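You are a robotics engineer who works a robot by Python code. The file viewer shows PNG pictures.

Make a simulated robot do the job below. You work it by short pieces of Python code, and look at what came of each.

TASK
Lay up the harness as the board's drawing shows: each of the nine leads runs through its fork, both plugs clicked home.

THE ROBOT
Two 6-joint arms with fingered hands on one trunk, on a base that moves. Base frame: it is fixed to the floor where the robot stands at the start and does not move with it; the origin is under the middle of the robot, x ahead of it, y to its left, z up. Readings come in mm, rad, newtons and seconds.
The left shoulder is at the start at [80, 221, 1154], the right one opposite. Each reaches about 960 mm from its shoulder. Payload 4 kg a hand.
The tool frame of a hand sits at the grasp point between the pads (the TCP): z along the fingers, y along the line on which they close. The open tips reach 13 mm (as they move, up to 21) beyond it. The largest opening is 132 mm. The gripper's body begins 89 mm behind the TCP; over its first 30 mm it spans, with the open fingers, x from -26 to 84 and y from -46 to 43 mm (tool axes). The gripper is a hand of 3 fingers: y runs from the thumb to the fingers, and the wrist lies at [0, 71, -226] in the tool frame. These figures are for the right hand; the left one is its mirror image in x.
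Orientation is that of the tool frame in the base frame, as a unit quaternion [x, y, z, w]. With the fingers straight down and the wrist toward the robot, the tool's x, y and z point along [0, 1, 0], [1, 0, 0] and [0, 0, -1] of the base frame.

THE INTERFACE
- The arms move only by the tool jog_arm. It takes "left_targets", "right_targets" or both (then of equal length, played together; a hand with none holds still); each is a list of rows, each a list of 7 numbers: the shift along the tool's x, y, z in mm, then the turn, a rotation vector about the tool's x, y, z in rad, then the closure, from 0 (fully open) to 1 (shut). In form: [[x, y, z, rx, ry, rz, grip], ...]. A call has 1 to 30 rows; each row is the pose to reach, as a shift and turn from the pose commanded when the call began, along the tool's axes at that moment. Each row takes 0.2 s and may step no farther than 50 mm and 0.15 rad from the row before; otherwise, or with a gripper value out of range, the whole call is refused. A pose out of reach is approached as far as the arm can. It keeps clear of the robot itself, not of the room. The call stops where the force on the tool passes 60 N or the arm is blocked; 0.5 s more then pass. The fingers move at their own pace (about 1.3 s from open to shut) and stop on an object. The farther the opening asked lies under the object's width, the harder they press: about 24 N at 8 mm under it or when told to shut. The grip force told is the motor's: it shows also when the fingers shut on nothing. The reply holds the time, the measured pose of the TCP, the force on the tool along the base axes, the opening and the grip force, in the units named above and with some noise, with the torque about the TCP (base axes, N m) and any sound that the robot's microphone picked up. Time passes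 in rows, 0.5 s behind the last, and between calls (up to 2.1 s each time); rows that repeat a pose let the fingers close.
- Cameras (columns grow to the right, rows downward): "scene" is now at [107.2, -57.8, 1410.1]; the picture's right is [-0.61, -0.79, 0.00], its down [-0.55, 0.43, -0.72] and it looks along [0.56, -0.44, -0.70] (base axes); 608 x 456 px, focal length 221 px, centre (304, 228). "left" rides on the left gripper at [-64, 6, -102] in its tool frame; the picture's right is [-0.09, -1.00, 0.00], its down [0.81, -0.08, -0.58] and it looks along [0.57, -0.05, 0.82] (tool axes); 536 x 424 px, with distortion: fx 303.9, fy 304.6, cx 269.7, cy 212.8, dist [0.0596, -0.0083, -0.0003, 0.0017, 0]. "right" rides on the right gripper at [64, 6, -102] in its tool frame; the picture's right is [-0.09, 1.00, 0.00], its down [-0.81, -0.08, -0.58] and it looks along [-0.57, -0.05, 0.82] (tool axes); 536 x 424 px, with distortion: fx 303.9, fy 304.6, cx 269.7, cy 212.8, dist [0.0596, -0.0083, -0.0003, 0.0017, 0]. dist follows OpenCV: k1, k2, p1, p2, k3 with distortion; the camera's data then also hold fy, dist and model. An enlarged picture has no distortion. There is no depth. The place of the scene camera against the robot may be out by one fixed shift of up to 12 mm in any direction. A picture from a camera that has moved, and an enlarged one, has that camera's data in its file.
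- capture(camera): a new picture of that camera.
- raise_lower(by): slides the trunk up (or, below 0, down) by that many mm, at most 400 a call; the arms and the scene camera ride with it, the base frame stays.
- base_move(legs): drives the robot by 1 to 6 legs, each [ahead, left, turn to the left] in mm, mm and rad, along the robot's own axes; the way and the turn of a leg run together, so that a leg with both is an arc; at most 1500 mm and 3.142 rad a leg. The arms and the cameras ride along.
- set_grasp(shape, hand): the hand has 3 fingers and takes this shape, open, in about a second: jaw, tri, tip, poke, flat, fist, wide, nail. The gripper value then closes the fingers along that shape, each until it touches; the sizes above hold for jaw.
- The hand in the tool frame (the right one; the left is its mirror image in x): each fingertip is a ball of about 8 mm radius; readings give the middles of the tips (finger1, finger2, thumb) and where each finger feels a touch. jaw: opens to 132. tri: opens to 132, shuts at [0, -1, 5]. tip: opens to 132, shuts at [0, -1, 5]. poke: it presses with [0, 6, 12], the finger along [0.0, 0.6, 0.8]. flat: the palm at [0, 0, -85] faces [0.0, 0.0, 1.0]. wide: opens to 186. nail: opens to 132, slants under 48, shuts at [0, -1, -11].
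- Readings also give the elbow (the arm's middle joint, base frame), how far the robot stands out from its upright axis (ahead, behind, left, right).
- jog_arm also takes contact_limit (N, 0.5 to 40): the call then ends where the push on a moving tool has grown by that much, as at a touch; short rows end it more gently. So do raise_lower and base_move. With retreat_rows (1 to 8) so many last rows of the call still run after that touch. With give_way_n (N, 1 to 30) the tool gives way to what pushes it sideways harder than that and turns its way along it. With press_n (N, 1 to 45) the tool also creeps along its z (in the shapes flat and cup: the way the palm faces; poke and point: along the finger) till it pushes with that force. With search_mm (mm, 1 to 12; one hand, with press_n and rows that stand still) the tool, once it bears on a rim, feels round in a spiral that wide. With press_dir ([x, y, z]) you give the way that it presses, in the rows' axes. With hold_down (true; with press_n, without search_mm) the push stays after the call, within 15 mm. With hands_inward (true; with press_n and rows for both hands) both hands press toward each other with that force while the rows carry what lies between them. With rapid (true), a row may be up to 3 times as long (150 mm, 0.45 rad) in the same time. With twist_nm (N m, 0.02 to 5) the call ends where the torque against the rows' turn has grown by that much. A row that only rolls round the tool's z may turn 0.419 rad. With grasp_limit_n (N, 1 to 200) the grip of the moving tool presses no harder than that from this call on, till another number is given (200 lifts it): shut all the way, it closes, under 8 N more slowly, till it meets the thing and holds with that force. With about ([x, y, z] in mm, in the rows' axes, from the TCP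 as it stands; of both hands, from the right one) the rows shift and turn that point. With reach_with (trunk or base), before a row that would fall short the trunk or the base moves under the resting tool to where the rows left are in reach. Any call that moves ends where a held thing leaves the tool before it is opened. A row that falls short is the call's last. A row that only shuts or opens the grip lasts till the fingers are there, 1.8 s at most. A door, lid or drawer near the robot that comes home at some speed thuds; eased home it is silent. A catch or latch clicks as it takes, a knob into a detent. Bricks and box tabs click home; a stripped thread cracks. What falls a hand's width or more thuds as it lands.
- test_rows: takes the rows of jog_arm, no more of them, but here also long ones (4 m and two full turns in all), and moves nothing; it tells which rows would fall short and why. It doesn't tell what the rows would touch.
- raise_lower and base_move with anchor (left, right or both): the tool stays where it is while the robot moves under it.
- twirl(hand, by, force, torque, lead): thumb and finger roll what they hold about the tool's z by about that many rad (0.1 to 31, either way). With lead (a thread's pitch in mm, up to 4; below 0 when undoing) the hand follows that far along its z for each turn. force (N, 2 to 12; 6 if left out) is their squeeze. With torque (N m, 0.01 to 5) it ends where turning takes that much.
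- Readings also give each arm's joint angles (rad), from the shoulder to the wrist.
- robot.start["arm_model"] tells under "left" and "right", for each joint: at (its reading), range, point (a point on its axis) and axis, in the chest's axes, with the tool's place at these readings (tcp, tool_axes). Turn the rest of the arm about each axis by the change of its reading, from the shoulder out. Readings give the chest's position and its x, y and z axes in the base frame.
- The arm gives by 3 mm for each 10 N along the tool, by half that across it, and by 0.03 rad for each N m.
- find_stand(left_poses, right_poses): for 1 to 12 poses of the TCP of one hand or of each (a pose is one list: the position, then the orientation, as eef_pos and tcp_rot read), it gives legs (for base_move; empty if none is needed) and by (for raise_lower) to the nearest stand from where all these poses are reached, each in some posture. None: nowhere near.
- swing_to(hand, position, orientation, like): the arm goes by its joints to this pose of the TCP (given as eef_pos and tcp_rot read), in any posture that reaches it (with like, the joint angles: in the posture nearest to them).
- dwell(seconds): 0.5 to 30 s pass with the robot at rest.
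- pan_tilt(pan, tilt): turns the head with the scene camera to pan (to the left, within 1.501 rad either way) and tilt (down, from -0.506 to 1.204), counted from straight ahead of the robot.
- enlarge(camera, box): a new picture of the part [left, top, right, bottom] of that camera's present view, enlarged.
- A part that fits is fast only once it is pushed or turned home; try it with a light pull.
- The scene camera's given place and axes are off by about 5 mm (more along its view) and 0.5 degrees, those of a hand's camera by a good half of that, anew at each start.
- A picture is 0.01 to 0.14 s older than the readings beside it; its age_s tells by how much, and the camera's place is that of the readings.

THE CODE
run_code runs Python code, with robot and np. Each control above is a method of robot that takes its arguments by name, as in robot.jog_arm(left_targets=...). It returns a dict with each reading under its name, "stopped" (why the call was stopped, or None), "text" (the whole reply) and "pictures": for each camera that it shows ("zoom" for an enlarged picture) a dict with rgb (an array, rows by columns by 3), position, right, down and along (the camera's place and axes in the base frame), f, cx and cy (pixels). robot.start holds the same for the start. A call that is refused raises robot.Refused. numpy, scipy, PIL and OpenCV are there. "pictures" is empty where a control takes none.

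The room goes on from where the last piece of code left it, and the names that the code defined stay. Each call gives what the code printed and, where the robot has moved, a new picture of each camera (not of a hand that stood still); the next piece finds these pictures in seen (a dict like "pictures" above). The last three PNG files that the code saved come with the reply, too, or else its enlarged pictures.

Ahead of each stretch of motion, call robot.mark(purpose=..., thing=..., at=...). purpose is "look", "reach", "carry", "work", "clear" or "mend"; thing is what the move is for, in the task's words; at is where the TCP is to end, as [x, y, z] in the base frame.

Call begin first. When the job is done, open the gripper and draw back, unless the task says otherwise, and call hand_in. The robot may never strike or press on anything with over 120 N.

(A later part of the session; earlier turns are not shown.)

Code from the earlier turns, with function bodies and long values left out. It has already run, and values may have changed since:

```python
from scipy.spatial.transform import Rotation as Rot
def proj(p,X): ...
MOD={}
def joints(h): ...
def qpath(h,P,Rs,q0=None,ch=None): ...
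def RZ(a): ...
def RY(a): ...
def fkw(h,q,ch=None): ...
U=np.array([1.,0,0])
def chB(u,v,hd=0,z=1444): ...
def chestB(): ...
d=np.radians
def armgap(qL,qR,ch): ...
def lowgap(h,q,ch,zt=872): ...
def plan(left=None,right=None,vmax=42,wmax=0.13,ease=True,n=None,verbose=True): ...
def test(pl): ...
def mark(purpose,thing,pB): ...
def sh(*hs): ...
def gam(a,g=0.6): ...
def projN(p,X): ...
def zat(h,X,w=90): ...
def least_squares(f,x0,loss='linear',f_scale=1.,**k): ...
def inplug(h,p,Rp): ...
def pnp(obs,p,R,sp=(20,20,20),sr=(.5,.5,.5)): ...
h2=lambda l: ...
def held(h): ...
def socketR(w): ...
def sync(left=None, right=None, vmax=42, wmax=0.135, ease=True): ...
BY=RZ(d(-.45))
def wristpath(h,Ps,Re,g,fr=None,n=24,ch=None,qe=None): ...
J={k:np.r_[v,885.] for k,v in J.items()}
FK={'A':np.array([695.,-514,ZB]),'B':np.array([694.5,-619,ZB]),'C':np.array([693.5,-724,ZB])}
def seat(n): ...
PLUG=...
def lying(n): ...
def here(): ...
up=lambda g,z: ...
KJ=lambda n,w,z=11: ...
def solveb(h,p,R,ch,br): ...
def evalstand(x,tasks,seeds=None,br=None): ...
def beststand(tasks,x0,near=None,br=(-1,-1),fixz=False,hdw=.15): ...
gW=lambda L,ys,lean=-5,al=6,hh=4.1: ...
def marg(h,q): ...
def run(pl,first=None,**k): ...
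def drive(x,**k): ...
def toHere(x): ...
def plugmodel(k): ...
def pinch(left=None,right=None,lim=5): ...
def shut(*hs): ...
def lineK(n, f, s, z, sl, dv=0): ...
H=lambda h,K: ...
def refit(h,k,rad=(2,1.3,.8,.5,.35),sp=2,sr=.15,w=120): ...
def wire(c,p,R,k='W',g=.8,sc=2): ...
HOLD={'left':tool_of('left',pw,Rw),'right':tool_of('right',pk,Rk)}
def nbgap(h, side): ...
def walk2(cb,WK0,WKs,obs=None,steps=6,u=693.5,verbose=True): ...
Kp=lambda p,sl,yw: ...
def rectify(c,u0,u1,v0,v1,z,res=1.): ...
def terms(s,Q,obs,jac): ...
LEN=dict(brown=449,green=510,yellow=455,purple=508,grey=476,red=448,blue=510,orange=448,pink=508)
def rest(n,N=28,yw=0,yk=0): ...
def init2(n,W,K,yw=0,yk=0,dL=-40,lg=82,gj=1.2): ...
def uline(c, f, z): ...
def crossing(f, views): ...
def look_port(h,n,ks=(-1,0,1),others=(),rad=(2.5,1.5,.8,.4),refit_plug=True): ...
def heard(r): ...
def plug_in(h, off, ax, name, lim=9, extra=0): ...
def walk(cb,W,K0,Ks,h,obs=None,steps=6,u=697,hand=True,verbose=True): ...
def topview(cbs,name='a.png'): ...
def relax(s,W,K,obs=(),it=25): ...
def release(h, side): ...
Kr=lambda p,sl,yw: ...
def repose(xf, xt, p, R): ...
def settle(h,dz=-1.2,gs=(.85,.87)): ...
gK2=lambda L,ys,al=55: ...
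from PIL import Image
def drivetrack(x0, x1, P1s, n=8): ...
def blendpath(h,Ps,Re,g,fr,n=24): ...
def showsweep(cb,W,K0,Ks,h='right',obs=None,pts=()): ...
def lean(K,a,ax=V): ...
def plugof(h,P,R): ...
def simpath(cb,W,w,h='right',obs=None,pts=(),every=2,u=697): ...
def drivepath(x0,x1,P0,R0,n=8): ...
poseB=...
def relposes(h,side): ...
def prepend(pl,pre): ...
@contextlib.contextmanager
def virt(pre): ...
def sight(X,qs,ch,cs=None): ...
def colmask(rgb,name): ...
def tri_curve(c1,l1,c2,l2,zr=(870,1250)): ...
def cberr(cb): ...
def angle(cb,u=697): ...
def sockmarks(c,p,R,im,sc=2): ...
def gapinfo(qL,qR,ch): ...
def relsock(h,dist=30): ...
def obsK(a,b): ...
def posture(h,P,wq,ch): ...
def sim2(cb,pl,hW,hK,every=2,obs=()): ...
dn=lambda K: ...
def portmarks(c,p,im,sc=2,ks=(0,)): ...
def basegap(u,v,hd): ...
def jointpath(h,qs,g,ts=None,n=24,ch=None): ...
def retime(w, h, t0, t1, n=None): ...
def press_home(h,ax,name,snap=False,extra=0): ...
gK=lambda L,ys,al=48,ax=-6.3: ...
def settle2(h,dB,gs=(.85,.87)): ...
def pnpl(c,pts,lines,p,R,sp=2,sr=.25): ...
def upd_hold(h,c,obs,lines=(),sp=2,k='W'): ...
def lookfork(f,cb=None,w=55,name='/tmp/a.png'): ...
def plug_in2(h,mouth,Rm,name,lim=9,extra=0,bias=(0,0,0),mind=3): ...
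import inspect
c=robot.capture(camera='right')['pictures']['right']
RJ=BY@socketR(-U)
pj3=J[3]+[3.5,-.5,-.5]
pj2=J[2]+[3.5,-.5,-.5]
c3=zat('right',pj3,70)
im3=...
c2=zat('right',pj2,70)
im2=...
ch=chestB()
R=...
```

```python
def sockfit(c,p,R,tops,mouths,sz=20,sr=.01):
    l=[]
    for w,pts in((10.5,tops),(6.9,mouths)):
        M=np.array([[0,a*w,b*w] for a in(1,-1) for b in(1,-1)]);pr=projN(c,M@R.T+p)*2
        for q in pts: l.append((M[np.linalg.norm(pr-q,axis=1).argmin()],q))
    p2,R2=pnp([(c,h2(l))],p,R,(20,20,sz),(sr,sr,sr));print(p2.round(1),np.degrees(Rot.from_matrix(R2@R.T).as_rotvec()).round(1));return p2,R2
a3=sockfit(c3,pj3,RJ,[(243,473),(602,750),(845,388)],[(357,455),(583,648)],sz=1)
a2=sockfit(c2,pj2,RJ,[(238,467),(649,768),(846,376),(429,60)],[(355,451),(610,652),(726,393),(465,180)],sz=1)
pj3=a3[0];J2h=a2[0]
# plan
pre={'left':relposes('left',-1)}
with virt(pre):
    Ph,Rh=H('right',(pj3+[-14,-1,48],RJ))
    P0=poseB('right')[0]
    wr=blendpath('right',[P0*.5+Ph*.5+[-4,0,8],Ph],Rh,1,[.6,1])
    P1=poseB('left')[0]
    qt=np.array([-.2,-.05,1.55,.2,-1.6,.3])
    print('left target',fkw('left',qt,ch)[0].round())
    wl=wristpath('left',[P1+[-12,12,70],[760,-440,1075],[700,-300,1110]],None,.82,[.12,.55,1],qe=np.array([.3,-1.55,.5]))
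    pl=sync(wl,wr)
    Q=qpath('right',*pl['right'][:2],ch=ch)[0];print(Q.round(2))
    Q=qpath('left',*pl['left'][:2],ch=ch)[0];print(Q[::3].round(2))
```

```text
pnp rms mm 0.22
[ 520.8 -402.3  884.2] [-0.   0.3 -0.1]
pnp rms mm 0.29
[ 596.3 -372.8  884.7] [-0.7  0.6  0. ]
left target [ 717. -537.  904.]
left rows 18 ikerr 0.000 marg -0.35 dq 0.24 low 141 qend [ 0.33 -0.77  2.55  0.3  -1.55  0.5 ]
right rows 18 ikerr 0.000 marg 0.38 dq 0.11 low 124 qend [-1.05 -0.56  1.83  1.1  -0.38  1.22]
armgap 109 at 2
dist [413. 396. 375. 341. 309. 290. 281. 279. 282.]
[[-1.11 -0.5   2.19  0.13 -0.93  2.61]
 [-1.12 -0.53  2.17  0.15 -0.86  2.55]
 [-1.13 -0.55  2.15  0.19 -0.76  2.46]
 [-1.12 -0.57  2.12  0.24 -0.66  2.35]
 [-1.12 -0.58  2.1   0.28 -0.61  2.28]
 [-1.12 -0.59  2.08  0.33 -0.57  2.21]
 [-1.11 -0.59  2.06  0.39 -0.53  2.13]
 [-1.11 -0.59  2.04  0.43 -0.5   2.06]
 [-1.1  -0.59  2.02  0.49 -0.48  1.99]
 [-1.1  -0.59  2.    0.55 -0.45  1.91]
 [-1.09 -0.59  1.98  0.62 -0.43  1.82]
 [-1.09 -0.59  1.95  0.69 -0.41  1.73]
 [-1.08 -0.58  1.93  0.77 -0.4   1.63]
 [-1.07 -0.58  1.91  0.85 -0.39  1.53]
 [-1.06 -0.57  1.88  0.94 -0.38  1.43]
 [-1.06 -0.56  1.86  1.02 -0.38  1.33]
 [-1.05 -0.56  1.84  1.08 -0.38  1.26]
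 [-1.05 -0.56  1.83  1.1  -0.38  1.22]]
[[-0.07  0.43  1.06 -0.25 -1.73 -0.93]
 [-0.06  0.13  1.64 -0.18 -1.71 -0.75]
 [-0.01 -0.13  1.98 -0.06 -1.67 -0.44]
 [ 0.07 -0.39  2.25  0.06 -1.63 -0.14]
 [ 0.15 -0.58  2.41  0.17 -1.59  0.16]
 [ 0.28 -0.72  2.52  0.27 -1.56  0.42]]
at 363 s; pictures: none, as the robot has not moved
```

```python
with virt(pre):
    wl=wristpath('left',[P1+[-12,14,55],[770,-440,1010],[690,-290,1000]],None,.82,[.1,.55,1],qe=np.array([.3,-1.55,.7]))
    pl=sync(wl,wr)
    Q=qpath('left',*pl['left'][:2],ch=ch)[0];print(Q[::3].round(2));print([round(marg('left',q),2) for q in Q])
    print(pl['left'][0].round()[::2]);print(pl['left'][1][-1].round(2))
    Qr=qpath('right',*pl['right'][:2],ch=ch)[0]
    print('sight J3',sight(pj3+[0,0,30],{'left':Q[-1]},ch),'sight forkA',sight(FK['A']+[0,0,30],{'left':Q[-1],'right':Qr[-1]},ch))
pl=prepend(pl,pre);test(pl)
```

```text
left rows 19 ikerr 0.000 marg -0.22 dq 0.24 low 141 qend [ 0.29 -0.66  2.26  0.3  -1.55  0.7 ]
right rows 19 ikerr 0.000 marg 0.38 dq 0.12 low 124 qend [-1.05 -0.56  1.83  1.1  -0.38  1.22]
armgap 110 at 2
dist [413. 394. 371. 341. 309. 283. 260. 243. 232. 229.]
[[-0.07  0.43  1.06 -0.25 -1.73 -0.93]
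 [-0.06  0.13  1.59 -0.18 -1.7  -0.72]
 [-0.01 -0.08  1.84 -0.07 -1.67 -0.39]
 [ 0.05 -0.29  2.03  0.04 -1.63 -0.07]
 [ 0.11 -0.45  2.15  0.15 -1.6   0.25]
 [ 0.2  -0.59  2.23  0.24 -1.57  0.53]
 [ 0.29 -0.66  2.26  0.3  -1.55  0.7 ]]
[np.float64(0.28), np.float64(0.29), np.float64(0.29), np.float64(0.3), np.float64(0.32), np.float64(0.33), np.float64(0.34), np.float64(0.35), np.float64(0.36), np.float64(0.26), np.float64(0.17), np.float64(0.1), np.float64(0.06), np.float64(0.02), np.float64(-0.02), np.float64(-0.08), np.float64(-0.14), np.float64(-0.19), np.float64(-0.22)]
[[ 835. -581.  941.]
 [ 827. -573.  981.]
 [ 815. -551.  997.]
 [ 800. -512. 1004.]
 [ 781. -466. 1009.]
 [ 763. -424. 1010.]
 [ 742. -384. 1009.]
 [ 721. -345. 1007.]
 [ 701. -309. 1003.]
 [ 690. -290. 1000.]]
[[-0.22  0.8   0.55]
 [ 0.94  0.33 -0.1 ]
 [-0.26  0.5  -0.83]]
sight J3 137.20223351665214 sight forkA 124.57073334236259
left hand would fall short: row 22, 23 (row 22: the arm would meet the robot's body; short by 15.0 mm and 0.087 rad; no clear posture reaches the last pose from here; it does with the base 71.0 mm ahead and 71.0 to the left; it does with the tool turned by [0.175, 0.192, 0.035] rad about the base axes; with reach_with the robot looks for a place from which the rows are in reach)
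at 363 s; pictures: scene
```

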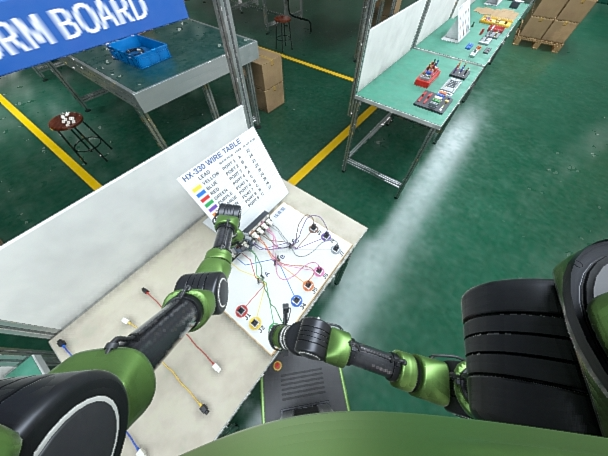

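```python
with virt(pre):
    wl=wristpath('left',[P1+[-12,10,45],[790,-530,1005],[735,-480,1015]],None,.82,[.15,.6,1],qe=np.array([.3,-1.55,.6]))
    pl=sync(wl,wr)
    Q=qpath('left',*pl['left'][:2],ch=ch)[0];print(Q[::3].round(2));print(np.round([marg('left',q) for q in Q],2))
    print(pl['left'][0].round()[::2]);print(pl['left'][1][-1].round(2))
    Qr=qpath('right',*pl['right'][:2],ch=ch)[0]
    print('sight J3',sight(pj3+[0,0,30],{'left':Q[-1]},ch),'sight forkA',sight(FK['A']+[0,0,30],{'left':Q[-1],'right':Qr[-1]},ch))
pl=prepend(pl,pre);test(pl)
Wg=seat(4);cbx=init2('green',Wg,held('right'),dL=-42,lg=80);print(cbx.at(697))
```

```text
left rows 15 ikerr 0.000 marg 0.28 dq 0.23 low 140 qend [-0.09 -0.3   2.04  0.3  -1.55  0.6 ]
right rows 15 ikerr 0.000 marg 0.38 dq 0.16 low 124 qend [-1.05 -0.56  1.83  1.1  -0.38  1.22]
armgap 111 at 2
dist [413. 396. 378. 359. 337. 311. 280. 262.]
[[-0.07  0.43  1.06 -0.25 -1.73 -0.93]
 [-0.06  0.16  1.53 -0.15 -1.7  -0.67]
 [-0.05  0.    1.72 -0.02 -1.65 -0.3 ]
 [-0.06 -0.13  1.87  0.11 -1.61  0.08]
 [-0.08 -0.26  2.    0.25 -1.57  0.46]]
[0.28 0.29 0.3  0.31 0.32 0.34 0.35 0.37 0.38 0.4  0.41 0.41 0.35 0.32 0.3 ]
[[ 835. -581.  940.]
 [ 827. -575.  971.]
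 [ 818. -565.  987.]
 [ 806. -550.  997.]
 [ 792. -532. 1004.]
 [ 773. -513. 1010.]
 [ 749. -492. 1014.]
 [ 735. -480. 1015.]]
[[ 0.26  0.8   0.54]
 [ 0.9  -0.   -0.44]
 [-0.35  0.6  -0.72]]
sight J3 117.01491156970818 sight forkA 25.759189337956506
every row is in reach
[ 697.    -549.321  870.21 ]
at 363 s; pictures: scene
```

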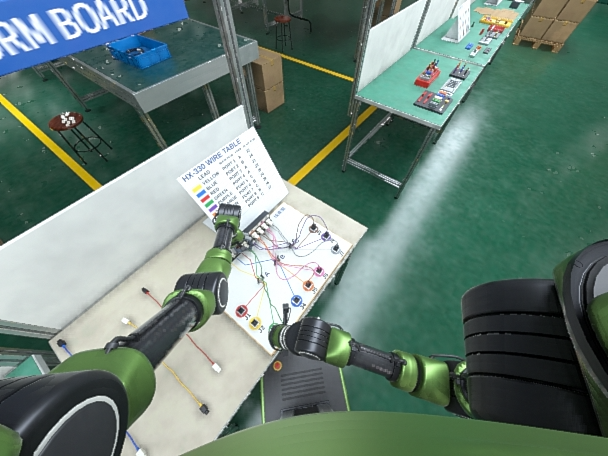

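```python
mark('carry','green lead, black plug to J3',pl['right'][0][-1])
r=run(pl);sh()
p,R=held('right');print(p.round(1),R.round(2))
c=zat('right',(p+pj3)/2,170);im=sockmarks(c,pj3,RJ,wire(c,p,R,'K',.6));Image.fromarray(im).save('/tmp/a.png')
cK=zat('right',p,90);Image.fromarray(wire(cK,p,R,'K',.55)).save('/tmp/b.png')
cS=zat('right',pj3,90);Image.fromarray(sockmarks(cS,pj3,RJ,wire(cS,p,R,'K',.6))).save('/tmp/c.png')
```

```text
['stops so far: 1']
t 367.1 left [ 731.6 -476.9 1014.6] F [ 1.2  0.1 -0.1] w 24.8 gf 0.0 tips [[-12.3, 19.6, 5.0], [12.0, 20.8, 6.1], [0.1, -21.1, 3.7]] []
t 367.1 right [ 496.3 -398.7  937.7] F [-0.3  0.1  0. ] w 9.8 gf 23.9 tips [[10.9, 13.1, 4.0], [-11.5, -0.6, -1.7], [-0.4, -9.6, 2.3]] [('right_touch', [[9.2, 9.2, 3.6], None, [1.8, -5.0, 2.5]])]
[ 505.  -403.9  932.4] [[-0.   -0.01 -1.  ]
 [ 0.   -1.    0.01]
 [-1.   -0.    0.  ]]
at 367 s; pictures: scene, right, left, a.png, b.png, c.png
```

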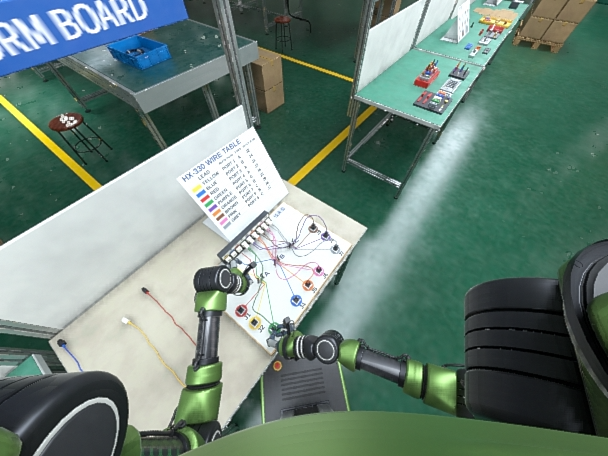

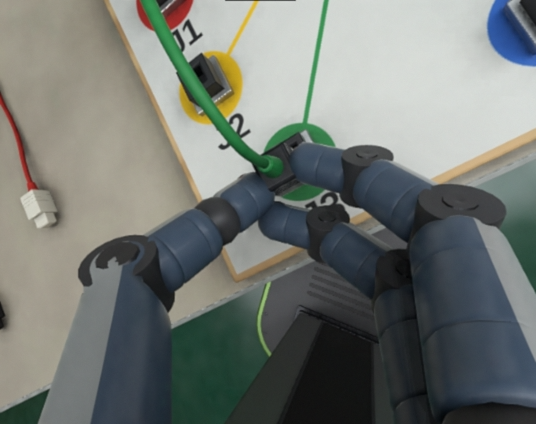

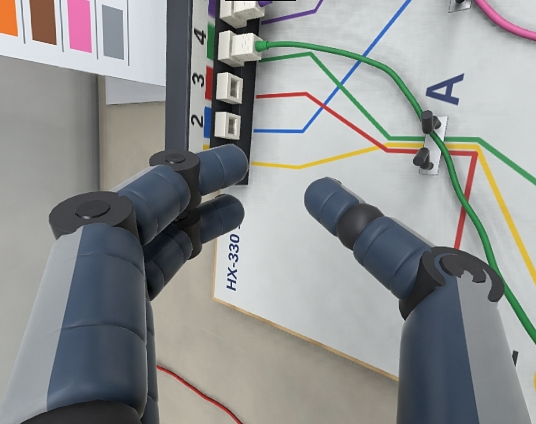

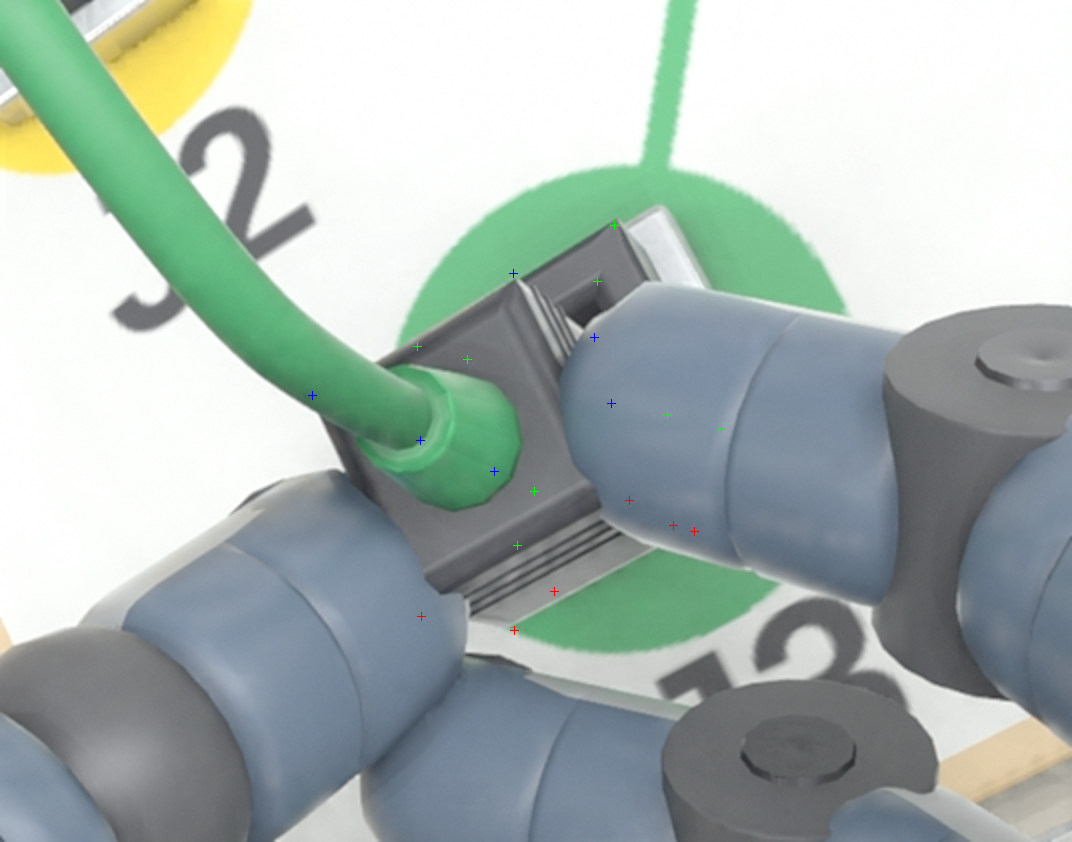

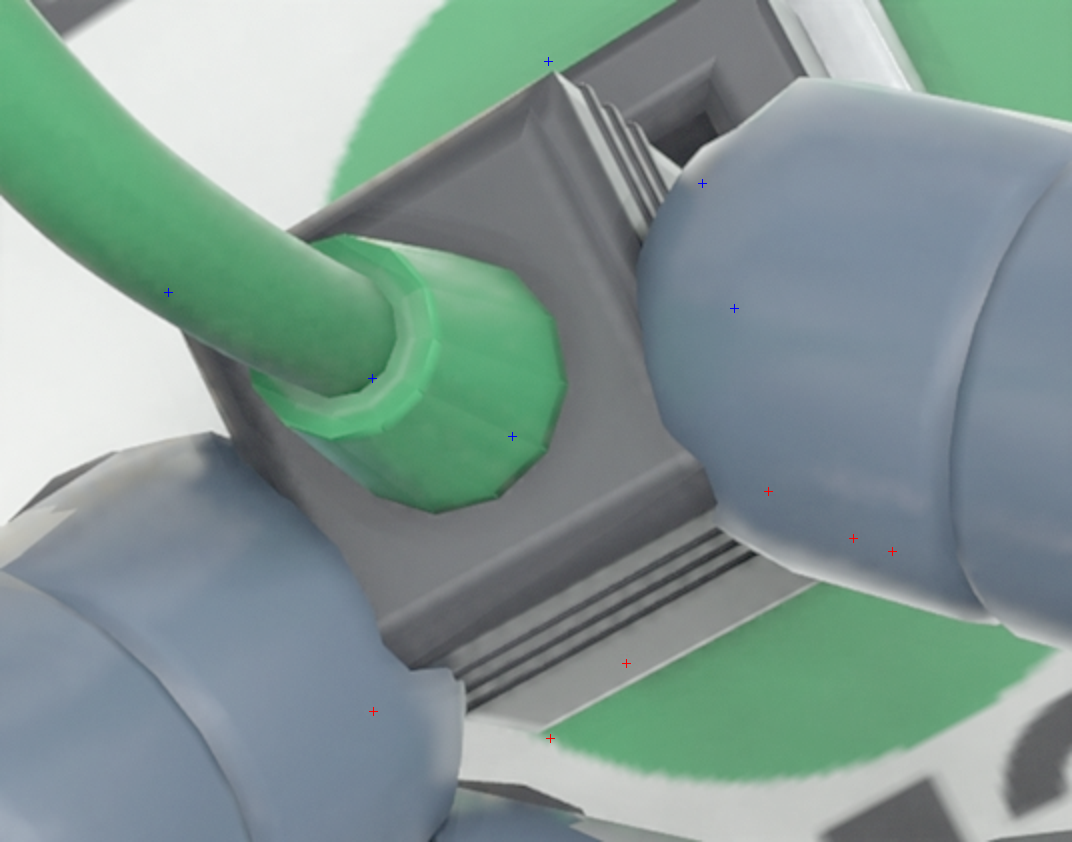

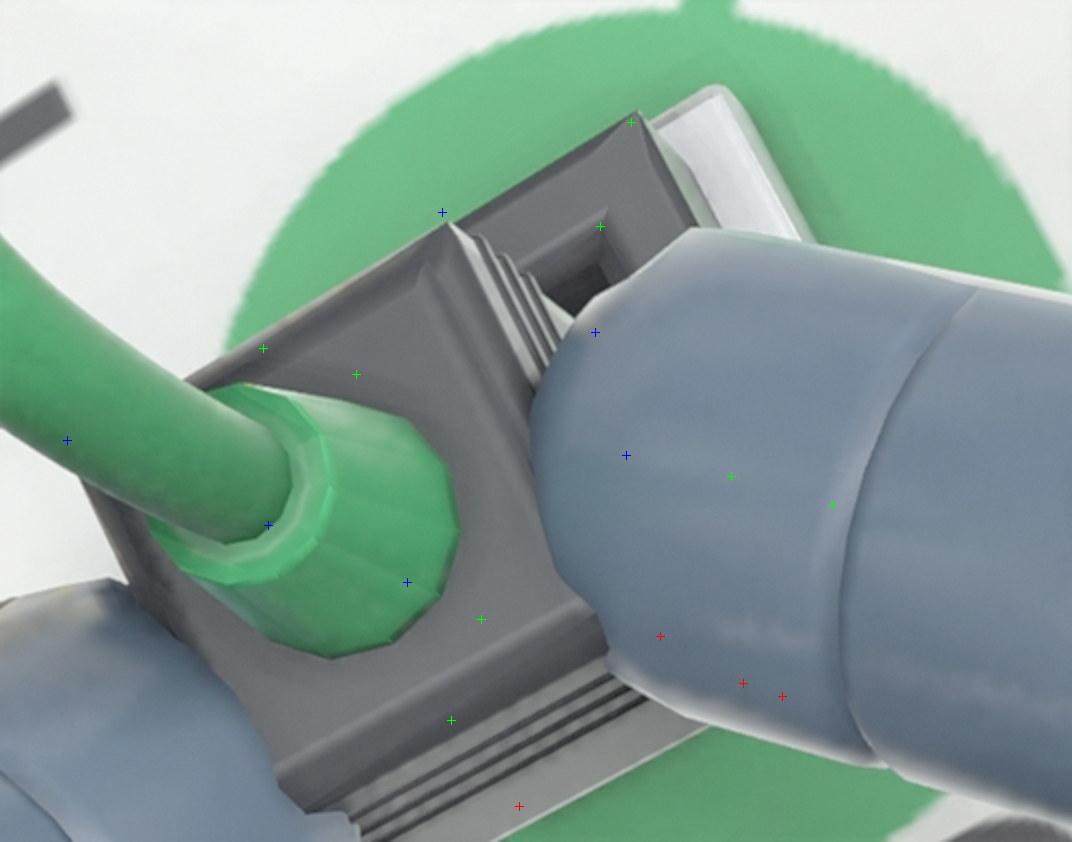

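```python
pj=sockfit(cS,pj3,RJ,[(639,110)],[(609,207)],sz=.3,sr=.002)[0]
inplug('right',*held('right'))
a_=7.35
pts=[((-9.6,a_,-a_),(556,72)),((11,-a_,a_),(541,733))]
p,R=held('right')
for m in [(-9.6,a_,-a_),(-9.6,-a_,-a_),(11,-a_,a_),(11,a_,a_),(-21.1,0,0),(-11,0,0)]: print(m,(proj(cK,p+R@np.array(m))*2).round())
```

```text
pnp rms mm 0.13
[ 521.2 -403.   884.2] [ 0.  0. -0.]
right tips [[-4.8, 11.6, 3.6], [-0.2, -10.9, 17.5], [-5.7, -13.7, 4.0]] touch [[-5.2, 7.4, 3.6], None, [-5.6, -8.6, 4.1]]
(-9.6, 7.35, -7.35) [557.  70.]
(-9.6, -7.35, -7.35) [171. 305.]
(11, -7.35, 7.35) [543. 730.]
(11, 7.35, 7.35) [889. 540.]
(-21.1, 0, 0) [341. 336.]
(-11, 0, 0) [447. 383.]
at 367 s; pictures: none, as the robot has not moved
```

```python
P,Rr=H('right',(pj+[0,0,29],RJ))
pl=plan(right=[(P,Rr,1)],vmax=14)
mark('carry','green lead, black plug to J3',P);r=run(pl)
ok=plug_in2('right',pj,RJ,'green lead, black plug into J3',extra=1,mind=1.8);print(ok)
p,R=held('right');print((p-pj).round(1))
cS=zat('right',pj,130);Image.fromarray(sockmarks(cS,pj,RJ,wire(cS,p,R,'K',.6))).save('/tmp/c.png')
```

```text
right rows 4 ikerr 0.000 marg 0.61 dq 0.04 low 92 qend [-1.02 -0.5   1.74  1.2  -0.39  1.11]
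armgap 122
['stops so far: 1']
gap 9.1 side [ 1. -0.  0.]
['stops so far: 1', "stopped in row 7 (right hand): the force on the tool changed by as much as was asked; the commanded pose now lies on the row's line, as far along as the tool got"]
t 370.4 right [ 511.7 -398.3  905.9] F [ 0.7 -0.2 -2.6] w 10.6 gf 24.1 tips [[11.4, 12.9, 4.6], [-11.5, -0.6, -1.7], [-0.4, -9.6, 2.3]] [('right_touch', [[8.4, 8.8, 3.5], None, [1.6, -4.7, 2.1]])]
depth 3.6 side [-0.8 -0.3  0. ]
['heard: snap', 'stops so far: 1']
t 371.8 right [ 512.7 -398.1  901.8] F [-3.1 -0.3 15.3] w 11.0 gf 24.3 tips [[11.4, 12.9, 4.6], [-11.5, -0.6, -1.7], [-0.4, -9.6, 2.3]] [('right_touch', [[8.7, 8.9, 2.8], None, [1.9, -4.5, 2.1]])]
went 4.1
['stops so far: 1']
t 373.0 right [ 512.1 -399.1  904.3] F [ 1.1 -0.5 -8.1] w 10.3 gf 24.5 tips [[12.0, 13.0, 3.9], [-11.5, -2.4, -1.5], [-0.4, -9.6, 2.3]] [('right_touch', [[8.3, 8.8, 3.7], None, [1.6, -5.0, 1.5]])]
pull 8.1 N, moved -2.5
True
[-0.4 -1.2 14.9]
at 373 s; pictures: scene, right, c.png
```

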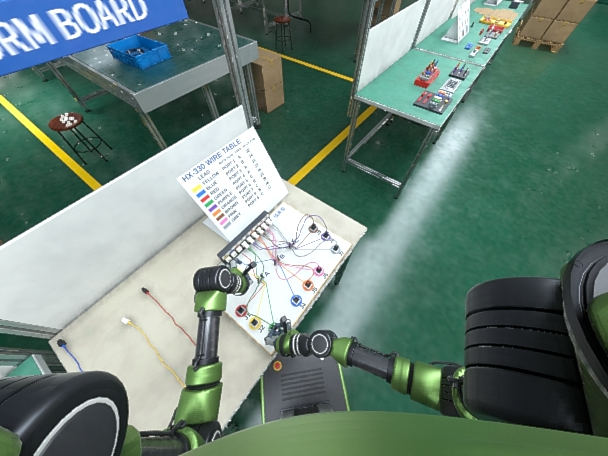

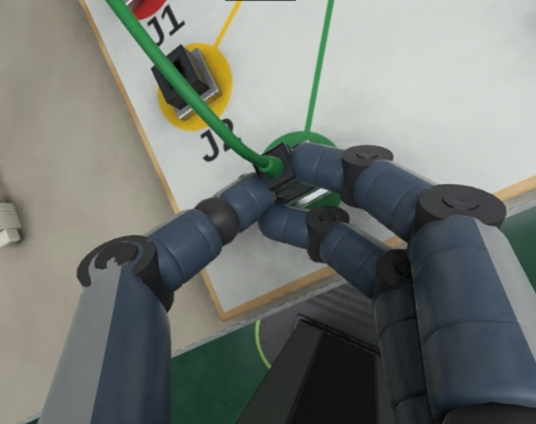

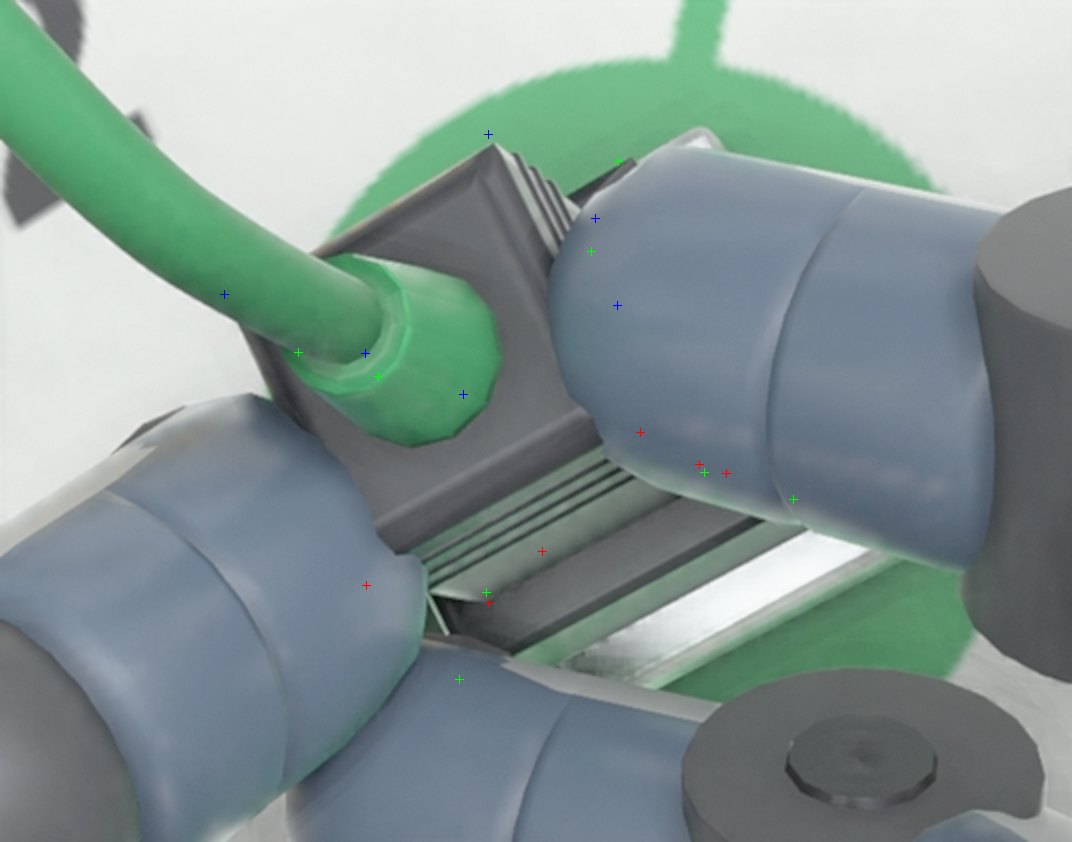

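```python
J3h=pj.copy()
LWr=lying('redW');LKr=lying('redK');glr=gW(LWr,-1);grr=gK(LKr,1,45,-5.6)
def nomhold(g,L): return g[1].T@(L[0]-g[0]),g[1].T@L[1]
HOLDg=dict(HOLD);HOLD['left']=nomhold(glr,LWr);HOLD['right']=nomhold(grr,LKr)
print(glr[1].round(2),grr[1].round(2))
Wp=lambda p,pit=-18,yw=0:(np.array(p,float),RZ(d(yw))@RY(d(pit)))
J1h=J[1]+[0,0,0]
tasks=[dict(left=H('left',Wp([805,-525,1020])),right=H('right',Kp([470,-500,1060],52,0))),
       dict(left=H('left',seat(3)),right=H('right',Kp([500,-480,1000],55,-10))),
       dict(right=H('right',KJ(1,-U))),dict(right=H('right',KJ(1,-U,70)))]
for x0 in([215,-230,-.84,1494],[285,-280,-.78,1494]):
    x=beststand(tasks,x0,near=[432,-284,.11,1494],fixz=True)
x=beststand(tasks,[285,-280,-.78,1560],near=[432,-284,.11,1494])
tp=[dict(left=glr,right=grr),dict(left=up(glr,60),right=up(grr,60))]
for z in(1494,1530,1569):
    x=beststand(tp,[432,-284,.11,z],near=[285,-282,-.77,z],fixz=True)
```

```text
[[-0.97  0.22 -0.1 ]
 [ 0.22  0.97  0.09]
 [ 0.12  0.06 -0.99]] [[-0.66  0.26  0.71]
 [ 0.37  0.93  0.  ]
 [-0.66  0.26 -0.71]]
stand [ 231.4  -305.93   -0.43 1494.  ] marg 0.03 gap 50 basegap 195
    {'left': [-0.55, 0.42, 1.44, -0.86, -1.98, -0.98], 'right': [-0.3, -0.38, 2.54, 0.7, -1.77, 2.07]}
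    {'left': [-0.43, 0.81, 0.49, -0.57, -1.62, -0.83], 'right': [-0.47, -0.44, 2.38, 0.54, -1.37, 2.16]}
    {'right': [-0.8, -0.22, 1.67, 0.84, -0.4, 1.44]}
    {'right': [-0.8, -0.24, 1.86, 0.61, -0.53, 1.69]}
stand [ 230.5  -304.86   -0.43 1494.  ] marg 0.03 gap 50 basegap 195
    {'left': [-0.55, 0.42, 1.44, -0.85, -1.98, -0.98], 'right': [-0.3, -0.37, 2.53, 0.7, -1.77, 2.07]}
    {'left': [-0.43, 0.81, 0.48, -0.57, -1.61, -0.83], 'right': [-0.47, -0.43, 2.37, 0.54, -1.38, 2.16]}
    {'right': [-0.8, -0.22, 1.67, 0.84, -0.41, 1.43]}
    {'right': [-0.8, -0.24, 1.86, 0.62, -0.53, 1.68]}
stand [ 248.91 -338.26   -0.52 1569.22] marg 0.12 gap 50 basegap 164
    {'left': [-0.46, 0.23, 1.49, -0.82, -1.89, -0.87], 'right': [-0.54, -0.46, 2.36, 0.63, -1.48, 2.01]}
    {'left': [-0.33, 0.63, 0.58, -0.57, -1.54, -0.8], 'right': [-0.7, -0.45, 2.16, 0.5, -1.11, 2.16]}
    {'right': [-0.98, -0.11, 1.34, 1.37, -0.22, 0.91]}
    {'right': [-0.98, -0.17, 1.58, 0.77, -0.31, 1.52]}
stand [ 422.47 -295.97    0.18 1494.  ] marg 0.30 gap 43 basegap 40
    {'left': [-0.52, -0.46, 2.0, 0.65, -1.57, 1.73], 'right': [-0.61, 0.51, 0.75, -0.75, -1.51, 0.01]}
    {'left': [-0.52, -0.46, 2.18, 0.65, -1.71, 1.83], 'right': [-0.61, 0.44, 1.05, -0.76, -1.68, -0.15]}
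stand [ 391.56 -287.75    0.39 1530.  ] marg 0.30 gap 38 basegap 40
    {'left': [-0.68, -0.23, 1.73, 0.64, -1.57, 1.66], 'right': [-0.36, 0.44, 0.75, -0.77, -1.43, 0.03]}
    {'left': [-0.68, -0.25, 1.91, 0.65, -1.71, 1.76], 'right': [-0.36, 0.35, 1.08, -0.76, -1.6, -0.13]}
stand [ 422.46 -252.3     0.12 1569.  ] marg 0.00 gap 44 basegap 48
    {'left': [-0.67, -0.39, 1.73, 0.67, -1.29, 1.77], 'right': [-0.6, 0.5, 0.57, -0.78, -1.31, 0.09]}
    {'left': [-0.67, -0.43, 1.94, 0.65, -1.42, 1.87], 'right': [-0.6, 0.46, 0.78, -0.77, -1.45, -0.02]}
at 373 s; pictures: none, as the robot has not moved
```

```python
print(MOD['left']['lo'].round(2),MOD['left']['hi'].round(2))
def show(x,tasks):
    m,g,Q=evalstand(x,tasks,None,dict(left=-1,right=-1));c_=chB(*x)
    for qq in Q: print({h:(q.round(2).tolist(),round(float(marg(h,q)),2)) for h,q in qq.items()},round(armgap(qq['left'],qq['right'],c_)) if len(qq)==2 else '')
tasks=[dict(left=H('left',Wp([805,-525,1015],-15)),right=H('right',Kp([475,-490,1040],52,-10))),
       dict(left=H('left',seat(3)),right=H('right',Kp([505,-470,990],58,-10))),
       dict(right=H('right',KJ(1,-U))),dict(right=H('right',KJ(1,-U,70)))]
for x in([285,-280,-.78,1569],[285,-280,-.78,1520],[215,-230,-.84,1470],[260,-250,-.8,1494]):
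    print(x);show(x,tasks)
for z in(1494,1520,1545):
    x=beststand(tasks,[270,-260,-.8,z],near=[270,-260,-.8,z],fixz=True,hdw=.02)
```

```text
[-1.87 -1.15  0.03 -2.86 -2.01 -3.  ] [1.87 2.16 2.57 2.86 2.01 3.  ]
[285, -280, -0.78, 1569]
{'left': ([-0.32, 0.17, 1.58, -0.77, -2.01, -0.82], 0.0), 'right': ([-0.55, -0.4, 2.26, 0.66, -1.49, 1.93], 0.3)} 73
{'left': ([-0.17, 0.45, 0.9, -0.54, -1.71, -0.78], 0.3), 'right': ([-0.66, -0.41, 2.1, 0.66, -1.21, 1.85], 0.47)} 92
{'right': ([-0.97, -0.12, 1.35, 1.41, -0.46, 0.77], 0.62)} 
{'right': ([-0.97, -0.18, 1.59, 1.09, -0.52, 1.14], 0.64)} 
[285, -280, -0.78, 1520]
{'left': ([-0.32, 0.19, 1.7, -0.83, -2.01, -0.93], 0.0), 'right': ([-0.55, -0.36, 2.38, 0.66, -1.62, 2.03], 0.18)} 69
{'left': ([-0.17, 0.4, 1.11, -0.56, -1.85, -0.87], 0.15), 'right': ([-0.66, -0.4, 2.23, 0.63, -1.32, 1.94], 0.33)} 83
{'right': ([-0.97, -0.17, 1.55, 1.13, -0.51, 1.08], 0.63)} 
{'right': ([-0.97, -0.21, 1.76, 0.9, -0.6, 1.36], 0.65)} 
[215, -230, -0.84, 1470]
{'left': ([-0.18, 0.39, 1.57, -0.86, -2.01, -1.04], 0.0), 'right': ([-0.5, -0.03, 2.25, 0.73, -1.83, 2.09], 0.18)} 53
{'left': ([-0.06, 0.62, 0.9, -0.57, -1.83, -0.92], 0.18), 'right': ([-0.58, -0.11, 2.14, 0.68, -1.57, 1.96], 0.43)} 70
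{'right': ([-0.84, 0.0, 1.52, 1.05, -0.74, 1.15], 0.7)} 
{'right': ([-0.84, -0.01, 1.71, 0.91, -0.84, 1.36], 0.69)} 
[260, -250, -0.8, 1494]
{'left': ([-0.28, 0.29, 1.64, -0.85, -2.01, -0.98], 0.0), 'right': ([-0.48, -0.22, 2.35, 0.71, -1.76, 2.04], 0.21)} 65
{'left': ([-0.15, 0.51, 1.02, -0.56, -1.86, -0.89], 0.14), 'right': ([-0.57, -0.29, 2.23, 0.67, -1.47, 1.92], 0.34)} 81
{'right': ([-0.88, -0.13, 1.58, 1.08, -0.65, 1.12], 0.62)} 
{'right': ([-0.88, -0.15, 1.78, 0.91, -0.74, 1.35], 0.62)} 
stand [ 236.04 -283.67   -0.48 1494.  ] marg -0.02 gap 48 basegap 183
    {'left': [-0.52, 0.45, 1.4, -0.81, -2.01, -0.97], 'right': [-0.34, -0.4, 2.49, 0.62, -1.62, 2.14]}
    {'left': [-0.41, 0.84, 0.44, -0.56, -1.61, -0.8], 'right': [-0.46, -0.45, 2.34, 0.57, -1.32, 2.06]}
    {'right': [-0.76, -0.23, 1.67, 0.94, -0.47, 1.32]}
    {'right': [-0.76, -0.25, 1.87, 0.72, -0.58, 1.57]}
stand [ 245.32 -292.53   -0.5  1520.  ] marg 0.02 gap 50 basegap 171
    {'left': [-0.51, 0.39, 1.41, -0.8, -1.99, -0.93], 'right': [-0.4, -0.45, 2.44, 0.61, -1.52, 2.11]}
    {'left': [-0.39, 0.77, 0.47, -0.56, -1.59, -0.78], 'right': [-0.52, -0.47, 2.28, 0.57, -1.23, 2.04]}
    {'right': [-0.82, -0.21, 1.58, 1.05, -0.4, 1.2]}
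    {'right': [-0.82, -0.25, 1.79, 0.77, -0.51, 1.51]}
stand [ 233.21 -285.16   -0.64 1545.  ] marg 0.05 gap 50 basegap 163
    {'left': [-0.36, 0.33, 1.43, -0.79, -1.95, -0.9], 'right': [-0.5, -0.34, 2.29, 0.63, -1.51, 2.06]}
    {'left': [-0.24, 0.71, 0.51, -0.56, -1.57, -0.78], 'right': [-0.6, -0.35, 2.13, 0.61, -1.23, 1.97]}
    {'right': [-0.87, -0.09, 1.39, 1.25, -0.45, 0.96]}
    {'right': [-0.87, -0.13, 1.61, 0.95, -0.53, 1.3]}
at 373 s; pictures: none, as the robot has not moved
```

```python
tasks=[dict(left=H('left',Wp([800,-520,1085],8)),right=H('right',Kp([480,-490,1090],40,-10))),
       dict(left=H('left',Wp([800,-522,1000],-3)),right=H('right',Kp([480,-490,1035],52,-10))),
       dict(left=H('left',seat(3)),right=H('right',Kp([505,-470,990],58,-10))),
       dict(right=H('right',KJ(1,-U))),dict(right=H('right',KJ(1,-U,70)))]
for z in(1515,1535):
    x=beststand(tasks,[265,-275,-.75,z],near=[270,-275,-.7,z],fixz=True,hdw=.05)
    x=beststand(tp,[400,-288,.3,z],near=[285,-282,-.77,z],fixz=True)
```

```text
stand [ 168.8  -287.67   -0.48 1515.  ] marg -0.44 gap 50 basegap 232
    {'left': [-0.3, 0.76, 1.08, -0.59, -2.01, -1.26], 'right': [-0.39, -0.0, 2.26, 0.66, -1.9, 2.4]}
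    {'left': [-0.35, 0.63, 1.05, -0.65, -1.89, -1.04], 'right': [-0.4, -0.22, 2.27, 0.6, -1.57, 2.15]}
    {'left': [-0.32, 0.84, 0.43, -0.56, -1.56, -0.86], 'right': [-0.49, -0.26, 2.14, 0.57, -1.3, 2.07]}
    {'right': [-0.73, -0.03, 1.42, 1.08, -0.47, 1.16]}
    {'right': [-0.73, -0.06, 1.63, 0.83, -0.58, 1.44]}
stand [ 405.7  -290.52    0.29 1515.  ] marg 0.30 gap 40 basegap 40
    {'left': [-0.61, -0.33, 1.85, 0.65, -1.57, 1.69], 'right': [-0.48, 0.47, 0.75, -0.76, -1.47, 0.03]}
    {'left': [-0.61, -0.34, 2.04, 0.65, -1.71, 1.8], 'right': [-0.48, 0.39, 1.07, -0.76, -1.64, -0.14]}
stand [ 150.14 -273.44   -0.63 1535.  ] marg -0.34 gap 50 basegap 239
    {'left': [-0.14, 0.72, 1.1, -0.59, -2.01, -1.25], 'right': [-0.49, 0.1, 2.07, 0.66, -1.86, 2.31]}
    {'left': [-0.2, 0.59, 1.05, -0.64, -1.86, -1.03], 'right': [-0.49, -0.09, 2.09, 0.62, -1.55, 2.08]}
    {'left': [-0.17, 0.77, 0.52, -0.56, -1.56, -0.88], 'right': [-0.56, -0.13, 1.97, 0.61, -1.3, 1.99]}
    {'right': [-0.79, 0.12, 1.19, 1.27, -0.51, 0.92]}
    {'right': [-0.79, 0.07, 1.42, 0.99, -0.6, 1.25]}
stand [ 386.56 -286.87    0.42 1535.  ] marg 0.30 gap 36 basegap 40
    {'left': [-0.7, -0.19, 1.68, 0.64, -1.57, 1.64], 'right': [-0.32, 0.43, 0.75, -0.77, -1.42, 0.03]}
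    {'left': [-0.7, -0.21, 1.87, 0.65, -1.71, 1.74], 'right': [-0.32, 0.34, 1.08, -0.76, -1.59, -0.13]}
at 373 s; pictures: none, as the robot has not moved
```

```python
tasks=[dict(left=H('left',Wp([805,-520,1085],-40)),right=H('right',Kp([480,-490,1090],45,-10))),
       dict(left=H('left',Wp([805,-522,1005],-25)),right=H('right',Kp([480,-490,1035],52,-10))),
       dict(left=H('left',seat(3)),right=H('right',Kp([505,-470,990],58,-10))),
       dict(right=H('right',KJ(1,-U))),dict(right=H('right',KJ(1,-U,70)))]
for z in(1515,1535):
    x=beststand(tasks,[265,-275,-.75,z],near=[270,-275,-.7,z],fixz=True,hdw=.05)
```

```text
stand [ 215.15 -298.16   -0.57 1515.  ] marg 0.11 gap -6 basegap 190
    {'left': [-0.52, 0.25, 1.64, -1.15, -1.89, -0.83], 'right': [-0.49, -0.13, 2.38, 0.63, -1.83, 2.35]}
    {'left': [-0.44, 0.3, 1.46, -0.91, -1.88, -0.84], 'right': [-0.51, -0.29, 2.33, 0.59, -1.55, 2.16]}
    {'left': [-0.27, 0.73, 0.56, -0.57, -1.61, -0.84], 'right': [-0.6, -0.33, 2.2, 0.55, -1.28, 2.08]}
    {'right': [-0.85, -0.09, 1.49, 1.04, -0.44, 1.2]}
    {'right': [-0.85, -0.13, 1.69, 0.79, -0.55, 1.49]}
stand [ 245.74 -284.13   -0.58 1535.  ] marg 0.07 gap -0 basegap 158
    {'left': [-0.58, 0.24, 1.6, -1.14, -1.94, -0.75], 'right': [-0.43, -0.24, 2.41, 0.65, -1.8, 2.26]}
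    {'left': [-0.5, 0.29, 1.43, -0.9, -1.9, -0.76], 'right': [-0.44, -0.39, 2.34, 0.63, -1.51, 2.05]}
    {'left': [-0.32, 0.72, 0.52, -0.55, -1.6, -0.77], 'right': [-0.55, -0.42, 2.21, 0.6, -1.23, 1.98]}
    {'right': [-0.84, -0.16, 1.49, 1.18, -0.43, 1.05]}
    {'right': [-0.84, -0.2, 1.71, 0.89, -0.52, 1.38]}
at 373 s; pictures: none, as the robot has not moved
```

```python
def fitpose(h,K,ch,q0,wt=(1,1,.3),mm=.18):
    # the posture with joint margin whose plug lies at K[0] and is turned most nearly as K[1]; wt: pitch, yaw, roll
    def res(q):
        P,R=fkw(h,q,ch)[:2];p,Rp=plugof(h,P,R);e=Rot.from_matrix(K[1].T@Rp).as_rotvec();m=MOD[h]
        x=np.minimum(q-m['lo'],m['hi']-q);x[2]=min(q[2]-.45,m['hi'][2]-q[2])
        return np.r_[(p-K[0]),e[1]*wt[0]*10,e[2]*wt[1]*10,e[0]*wt[2]*10,np.maximum(0,mm-x)*200]
    q=least_squares(res,np.array(q0,float)).x;P,R=fkw(h,q,ch)[:2];p,Rp=plugof(h,P,R)
    print(h,q.round(2),'m %.2f'%marg(h,q),p.round(),'nose',Rp[:,0].round(2),'top',Rp[:,2].round(2));return q,(P,R),(p,Rp)
for xl in([260,-265,-.8,1535],[250,-240,-.9,1535],[240,-280,-.68,1535]):
    print(xl,basegap(*xl[:3]));c_=chB(*xl)
    for W_,K_ in((Wp([805,-520,1075],-20),Kp([470,-490,1090],45,-10)),(Wp([805,-522,1005],-20),Kp([480,-490,1035],52,-10)),(seat(3),Kp([505,-470,990],58,-10))):
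        a=fitpose('left',W_,c_,[-.3,.3,1.4,-.8,-1.8,-.8],wt=(.6,1,.3) if W_[0][2]>950 else(5,5,5));b=fitpose('right',K_,c_,[-.5,-.3,2.3,.6,-1.5,2],wt=(1,1,.3));print('   gap',gapinfo(a[0],b[0],c_))
```

```text
[260, -265, -0.8, 1535] 113.47579674265853
left [-0.22  0.02  1.99 -0.7  -1.83 -0.89] m 0.18 [ 805. -520. 1075.] nose [ 0.92 -0.01  0.39] top [-0.37  0.34  0.86]
right [-0.57 -0.16  2.36  0.63 -1.83  2.22] m 0.18 [ 470. -490. 1090.] nose [-0.69  0.13 -0.72] top [-0.69  0.18  0.7 ]
   gap (81, 2, 4)
left [-0.26  0.07  1.74 -0.75 -1.83 -0.79] m 0.18 [ 805. -522. 1005.] nose [ 0.93 -0.01  0.37] top [-0.36  0.2   0.91]
right [-0.54 -0.27  2.25  0.67 -1.61  1.98] m 0.31 [ 480. -490. 1035.] nose [-0.61  0.11 -0.79] top [-0.78  0.14  0.62]
   gap (77, 2, 5)
left [-0.13  0.49  0.92 -0.55 -1.76 -0.84] m 0.25 [ 847. -555.  899.] nose [ 1.   -0.01 -0.  ] top [-0. -0.  1.]
right [-0.63 -0.32  2.13  0.66 -1.34  1.89] m 0.44 [ 505. -470.  990.] nose [-0.52  0.09 -0.85] top [-0.84  0.15  0.53]
   gap (82, 1, 5)
[250, -240, -0.9, 1535] 110.43941545517629
left [-0.12  0.03  1.98 -0.7  -1.83 -0.89] m 0.18 [ 805. -520. 1075.] nose [ 0.92 -0.01  0.39] top [-0.37  0.34  0.86]
right [-0.62 -0.08  2.28  0.58 -1.83  2.19] m 0.18 [ 470. -490. 1090.] nose [-0.67  0.13 -0.73] top [-0.69  0.26  0.68]
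   gap (78, 2, 4)
left [-0.16  0.08  1.73 -0.75 -1.83 -0.79] m 0.18 [ 805. -522. 1005.] nose [ 0.93 -0.01  0.37] top [-0.36  0.2   0.91]
right [-0.55 -0.16  2.16  0.71 -1.67  1.93] m 0.34 [ 480. -490. 1035.] nose [-0.61  0.11 -0.79] top [-0.78  0.14  0.62]
   gap (77, 2, 5)
left [-0.03  0.51  0.9  -0.55 -1.75 -0.83] m 0.25 [ 847. -555.  899.] nose [ 1.   -0.01 -0.  ] top [-0. -0.  1.]
right [-0.63 -0.21  2.04  0.7  -1.42  1.82] m 0.52 [ 505. -470.  990.] nose [-0.52  0.09 -0.85] top [-0.84  0.15  0.53]
   gap (83, 1, 5)
[240, -280, -0.68, 1535] 149.8794412888078
left [-0.3   0.12  1.88 -0.72 -1.83 -0.93] m 0.18 [ 805. -520. 1075.] nose [ 0.92 -0.01  0.39] top [-0.37  0.3   0.88]
right [-0.51 -0.18  2.36  0.66 -1.82  2.25] m 0.19 [ 470. -490. 1090.] nose [-0.7   0.12 -0.71] top [-0.7   0.12  0.71]
   gap (72, 2, 4)
left [-0.34  0.17  1.62 -0.77 -1.83 -0.83] m 0.18 [ 805. -522. 1005.] nose [ 0.93 -0.01  0.36] top [-0.36  0.15  0.92]
right [-0.51 -0.31  2.28  0.64 -1.55  2.05] m 0.29 [ 480. -490. 1035.] nose [-0.61  0.11 -0.79] top [-0.78  0.14  0.62]
   gap (62, 1, 4)
left [-0.21  0.62  0.71 -0.56 -1.67 -0.82] m 0.26 [ 847. -555.  899.] nose [ 1.   -0.01 -0.  ] top [ 0. -0.  1.]
right [-0.61 -0.34  2.15  0.62 -1.28  1.96] m 0.42 [ 505. -470.  990.] nose [-0.52  0.09 -0.85] top [-0.84  0.15  0.53]
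   gap (81, 1, 5)
at 373 s; pictures: none, as the robot has not moved
```

```python
xp=[398,-288,.33,1523];x0=here();print(basegap(*xp[:3]));show(xp,tp)
gl_=up(glr,120);gr_=(grr[0]+[-40,0,130],grr[1])
print(drivetrack(x0,xp,[gl_[0],gr_[0]]))
Lp=repose(xp,x0,*gl_);Rp_=repose(xp,x0,*gr_);print(Lp[0].round(),Rp_[0].round())
ch=chestB();qL=solveb('left',*Lp,ch,-1)[0];qR=solveb('right',*Rp_,ch,-1)[0];print(qL.round(2),qR.round(2),gapinfo(qL,qR,ch),marg('left',qL),marg('right',qR))
print(joints('left'),joints('right'))
c=zat('scene',np.array([600,-440,920.]),130);Image.fromarray(c['rgb']).resize((1216,912),Image.BICUBIC).save('/tmp/a.png')
c=robot.capture(camera='left')['pictures']['left'];Image.fromarray(c['rgb']).resize((1072,848),Image.BICUBIC).save('/tmp/b.png')
```

```text
42.28652006075407
{'left': ([-0.64, -0.28, 1.79, 0.65, -1.56, 1.68], 0.44), 'right': ([-0.43, 0.47, 0.73, -0.77, -1.44, 0.03], 0.28)} 55
{'left': ([-0.64, -0.3, 1.98, 0.65, -1.7, 1.78], 0.3), 'right': ([-0.43, 0.38, 1.06, -0.76, -1.61, -0.13], 0.39)} 39
[[ 475. -431.  650. -785.   92.]
 [ 507. -411.  729. -737.   98.]
 [ 536. -387.  801. -680.  104.]
 [ 562. -359.  864. -612.  110.]
 [ 583. -328.  918. -537.  114.]
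 [ 600. -294.  960. -455.  119.]
 [ 612. -258.  991. -368.  107.]
 [ 619. -221. 1009. -277.   73.]
 [ 620. -184. 1015. -185.   39.]]
[ 475. -431. 1032.] [ 650. -785. 1044.]
[-0.64 -0.28  2.14  0.67 -1.84  1.89] [-0.48  0.27  1.43 -0.78 -1.84 -0.27] (19, 5, 1) 0.1630092336918707 0.16814611242585165
[-0.084 -0.309  2.053  0.305 -1.557  0.597] [-1.025 -0.487  1.695  1.278 -0.377  1.03 ]
at 373 s; pictures: a.png, b.png
```

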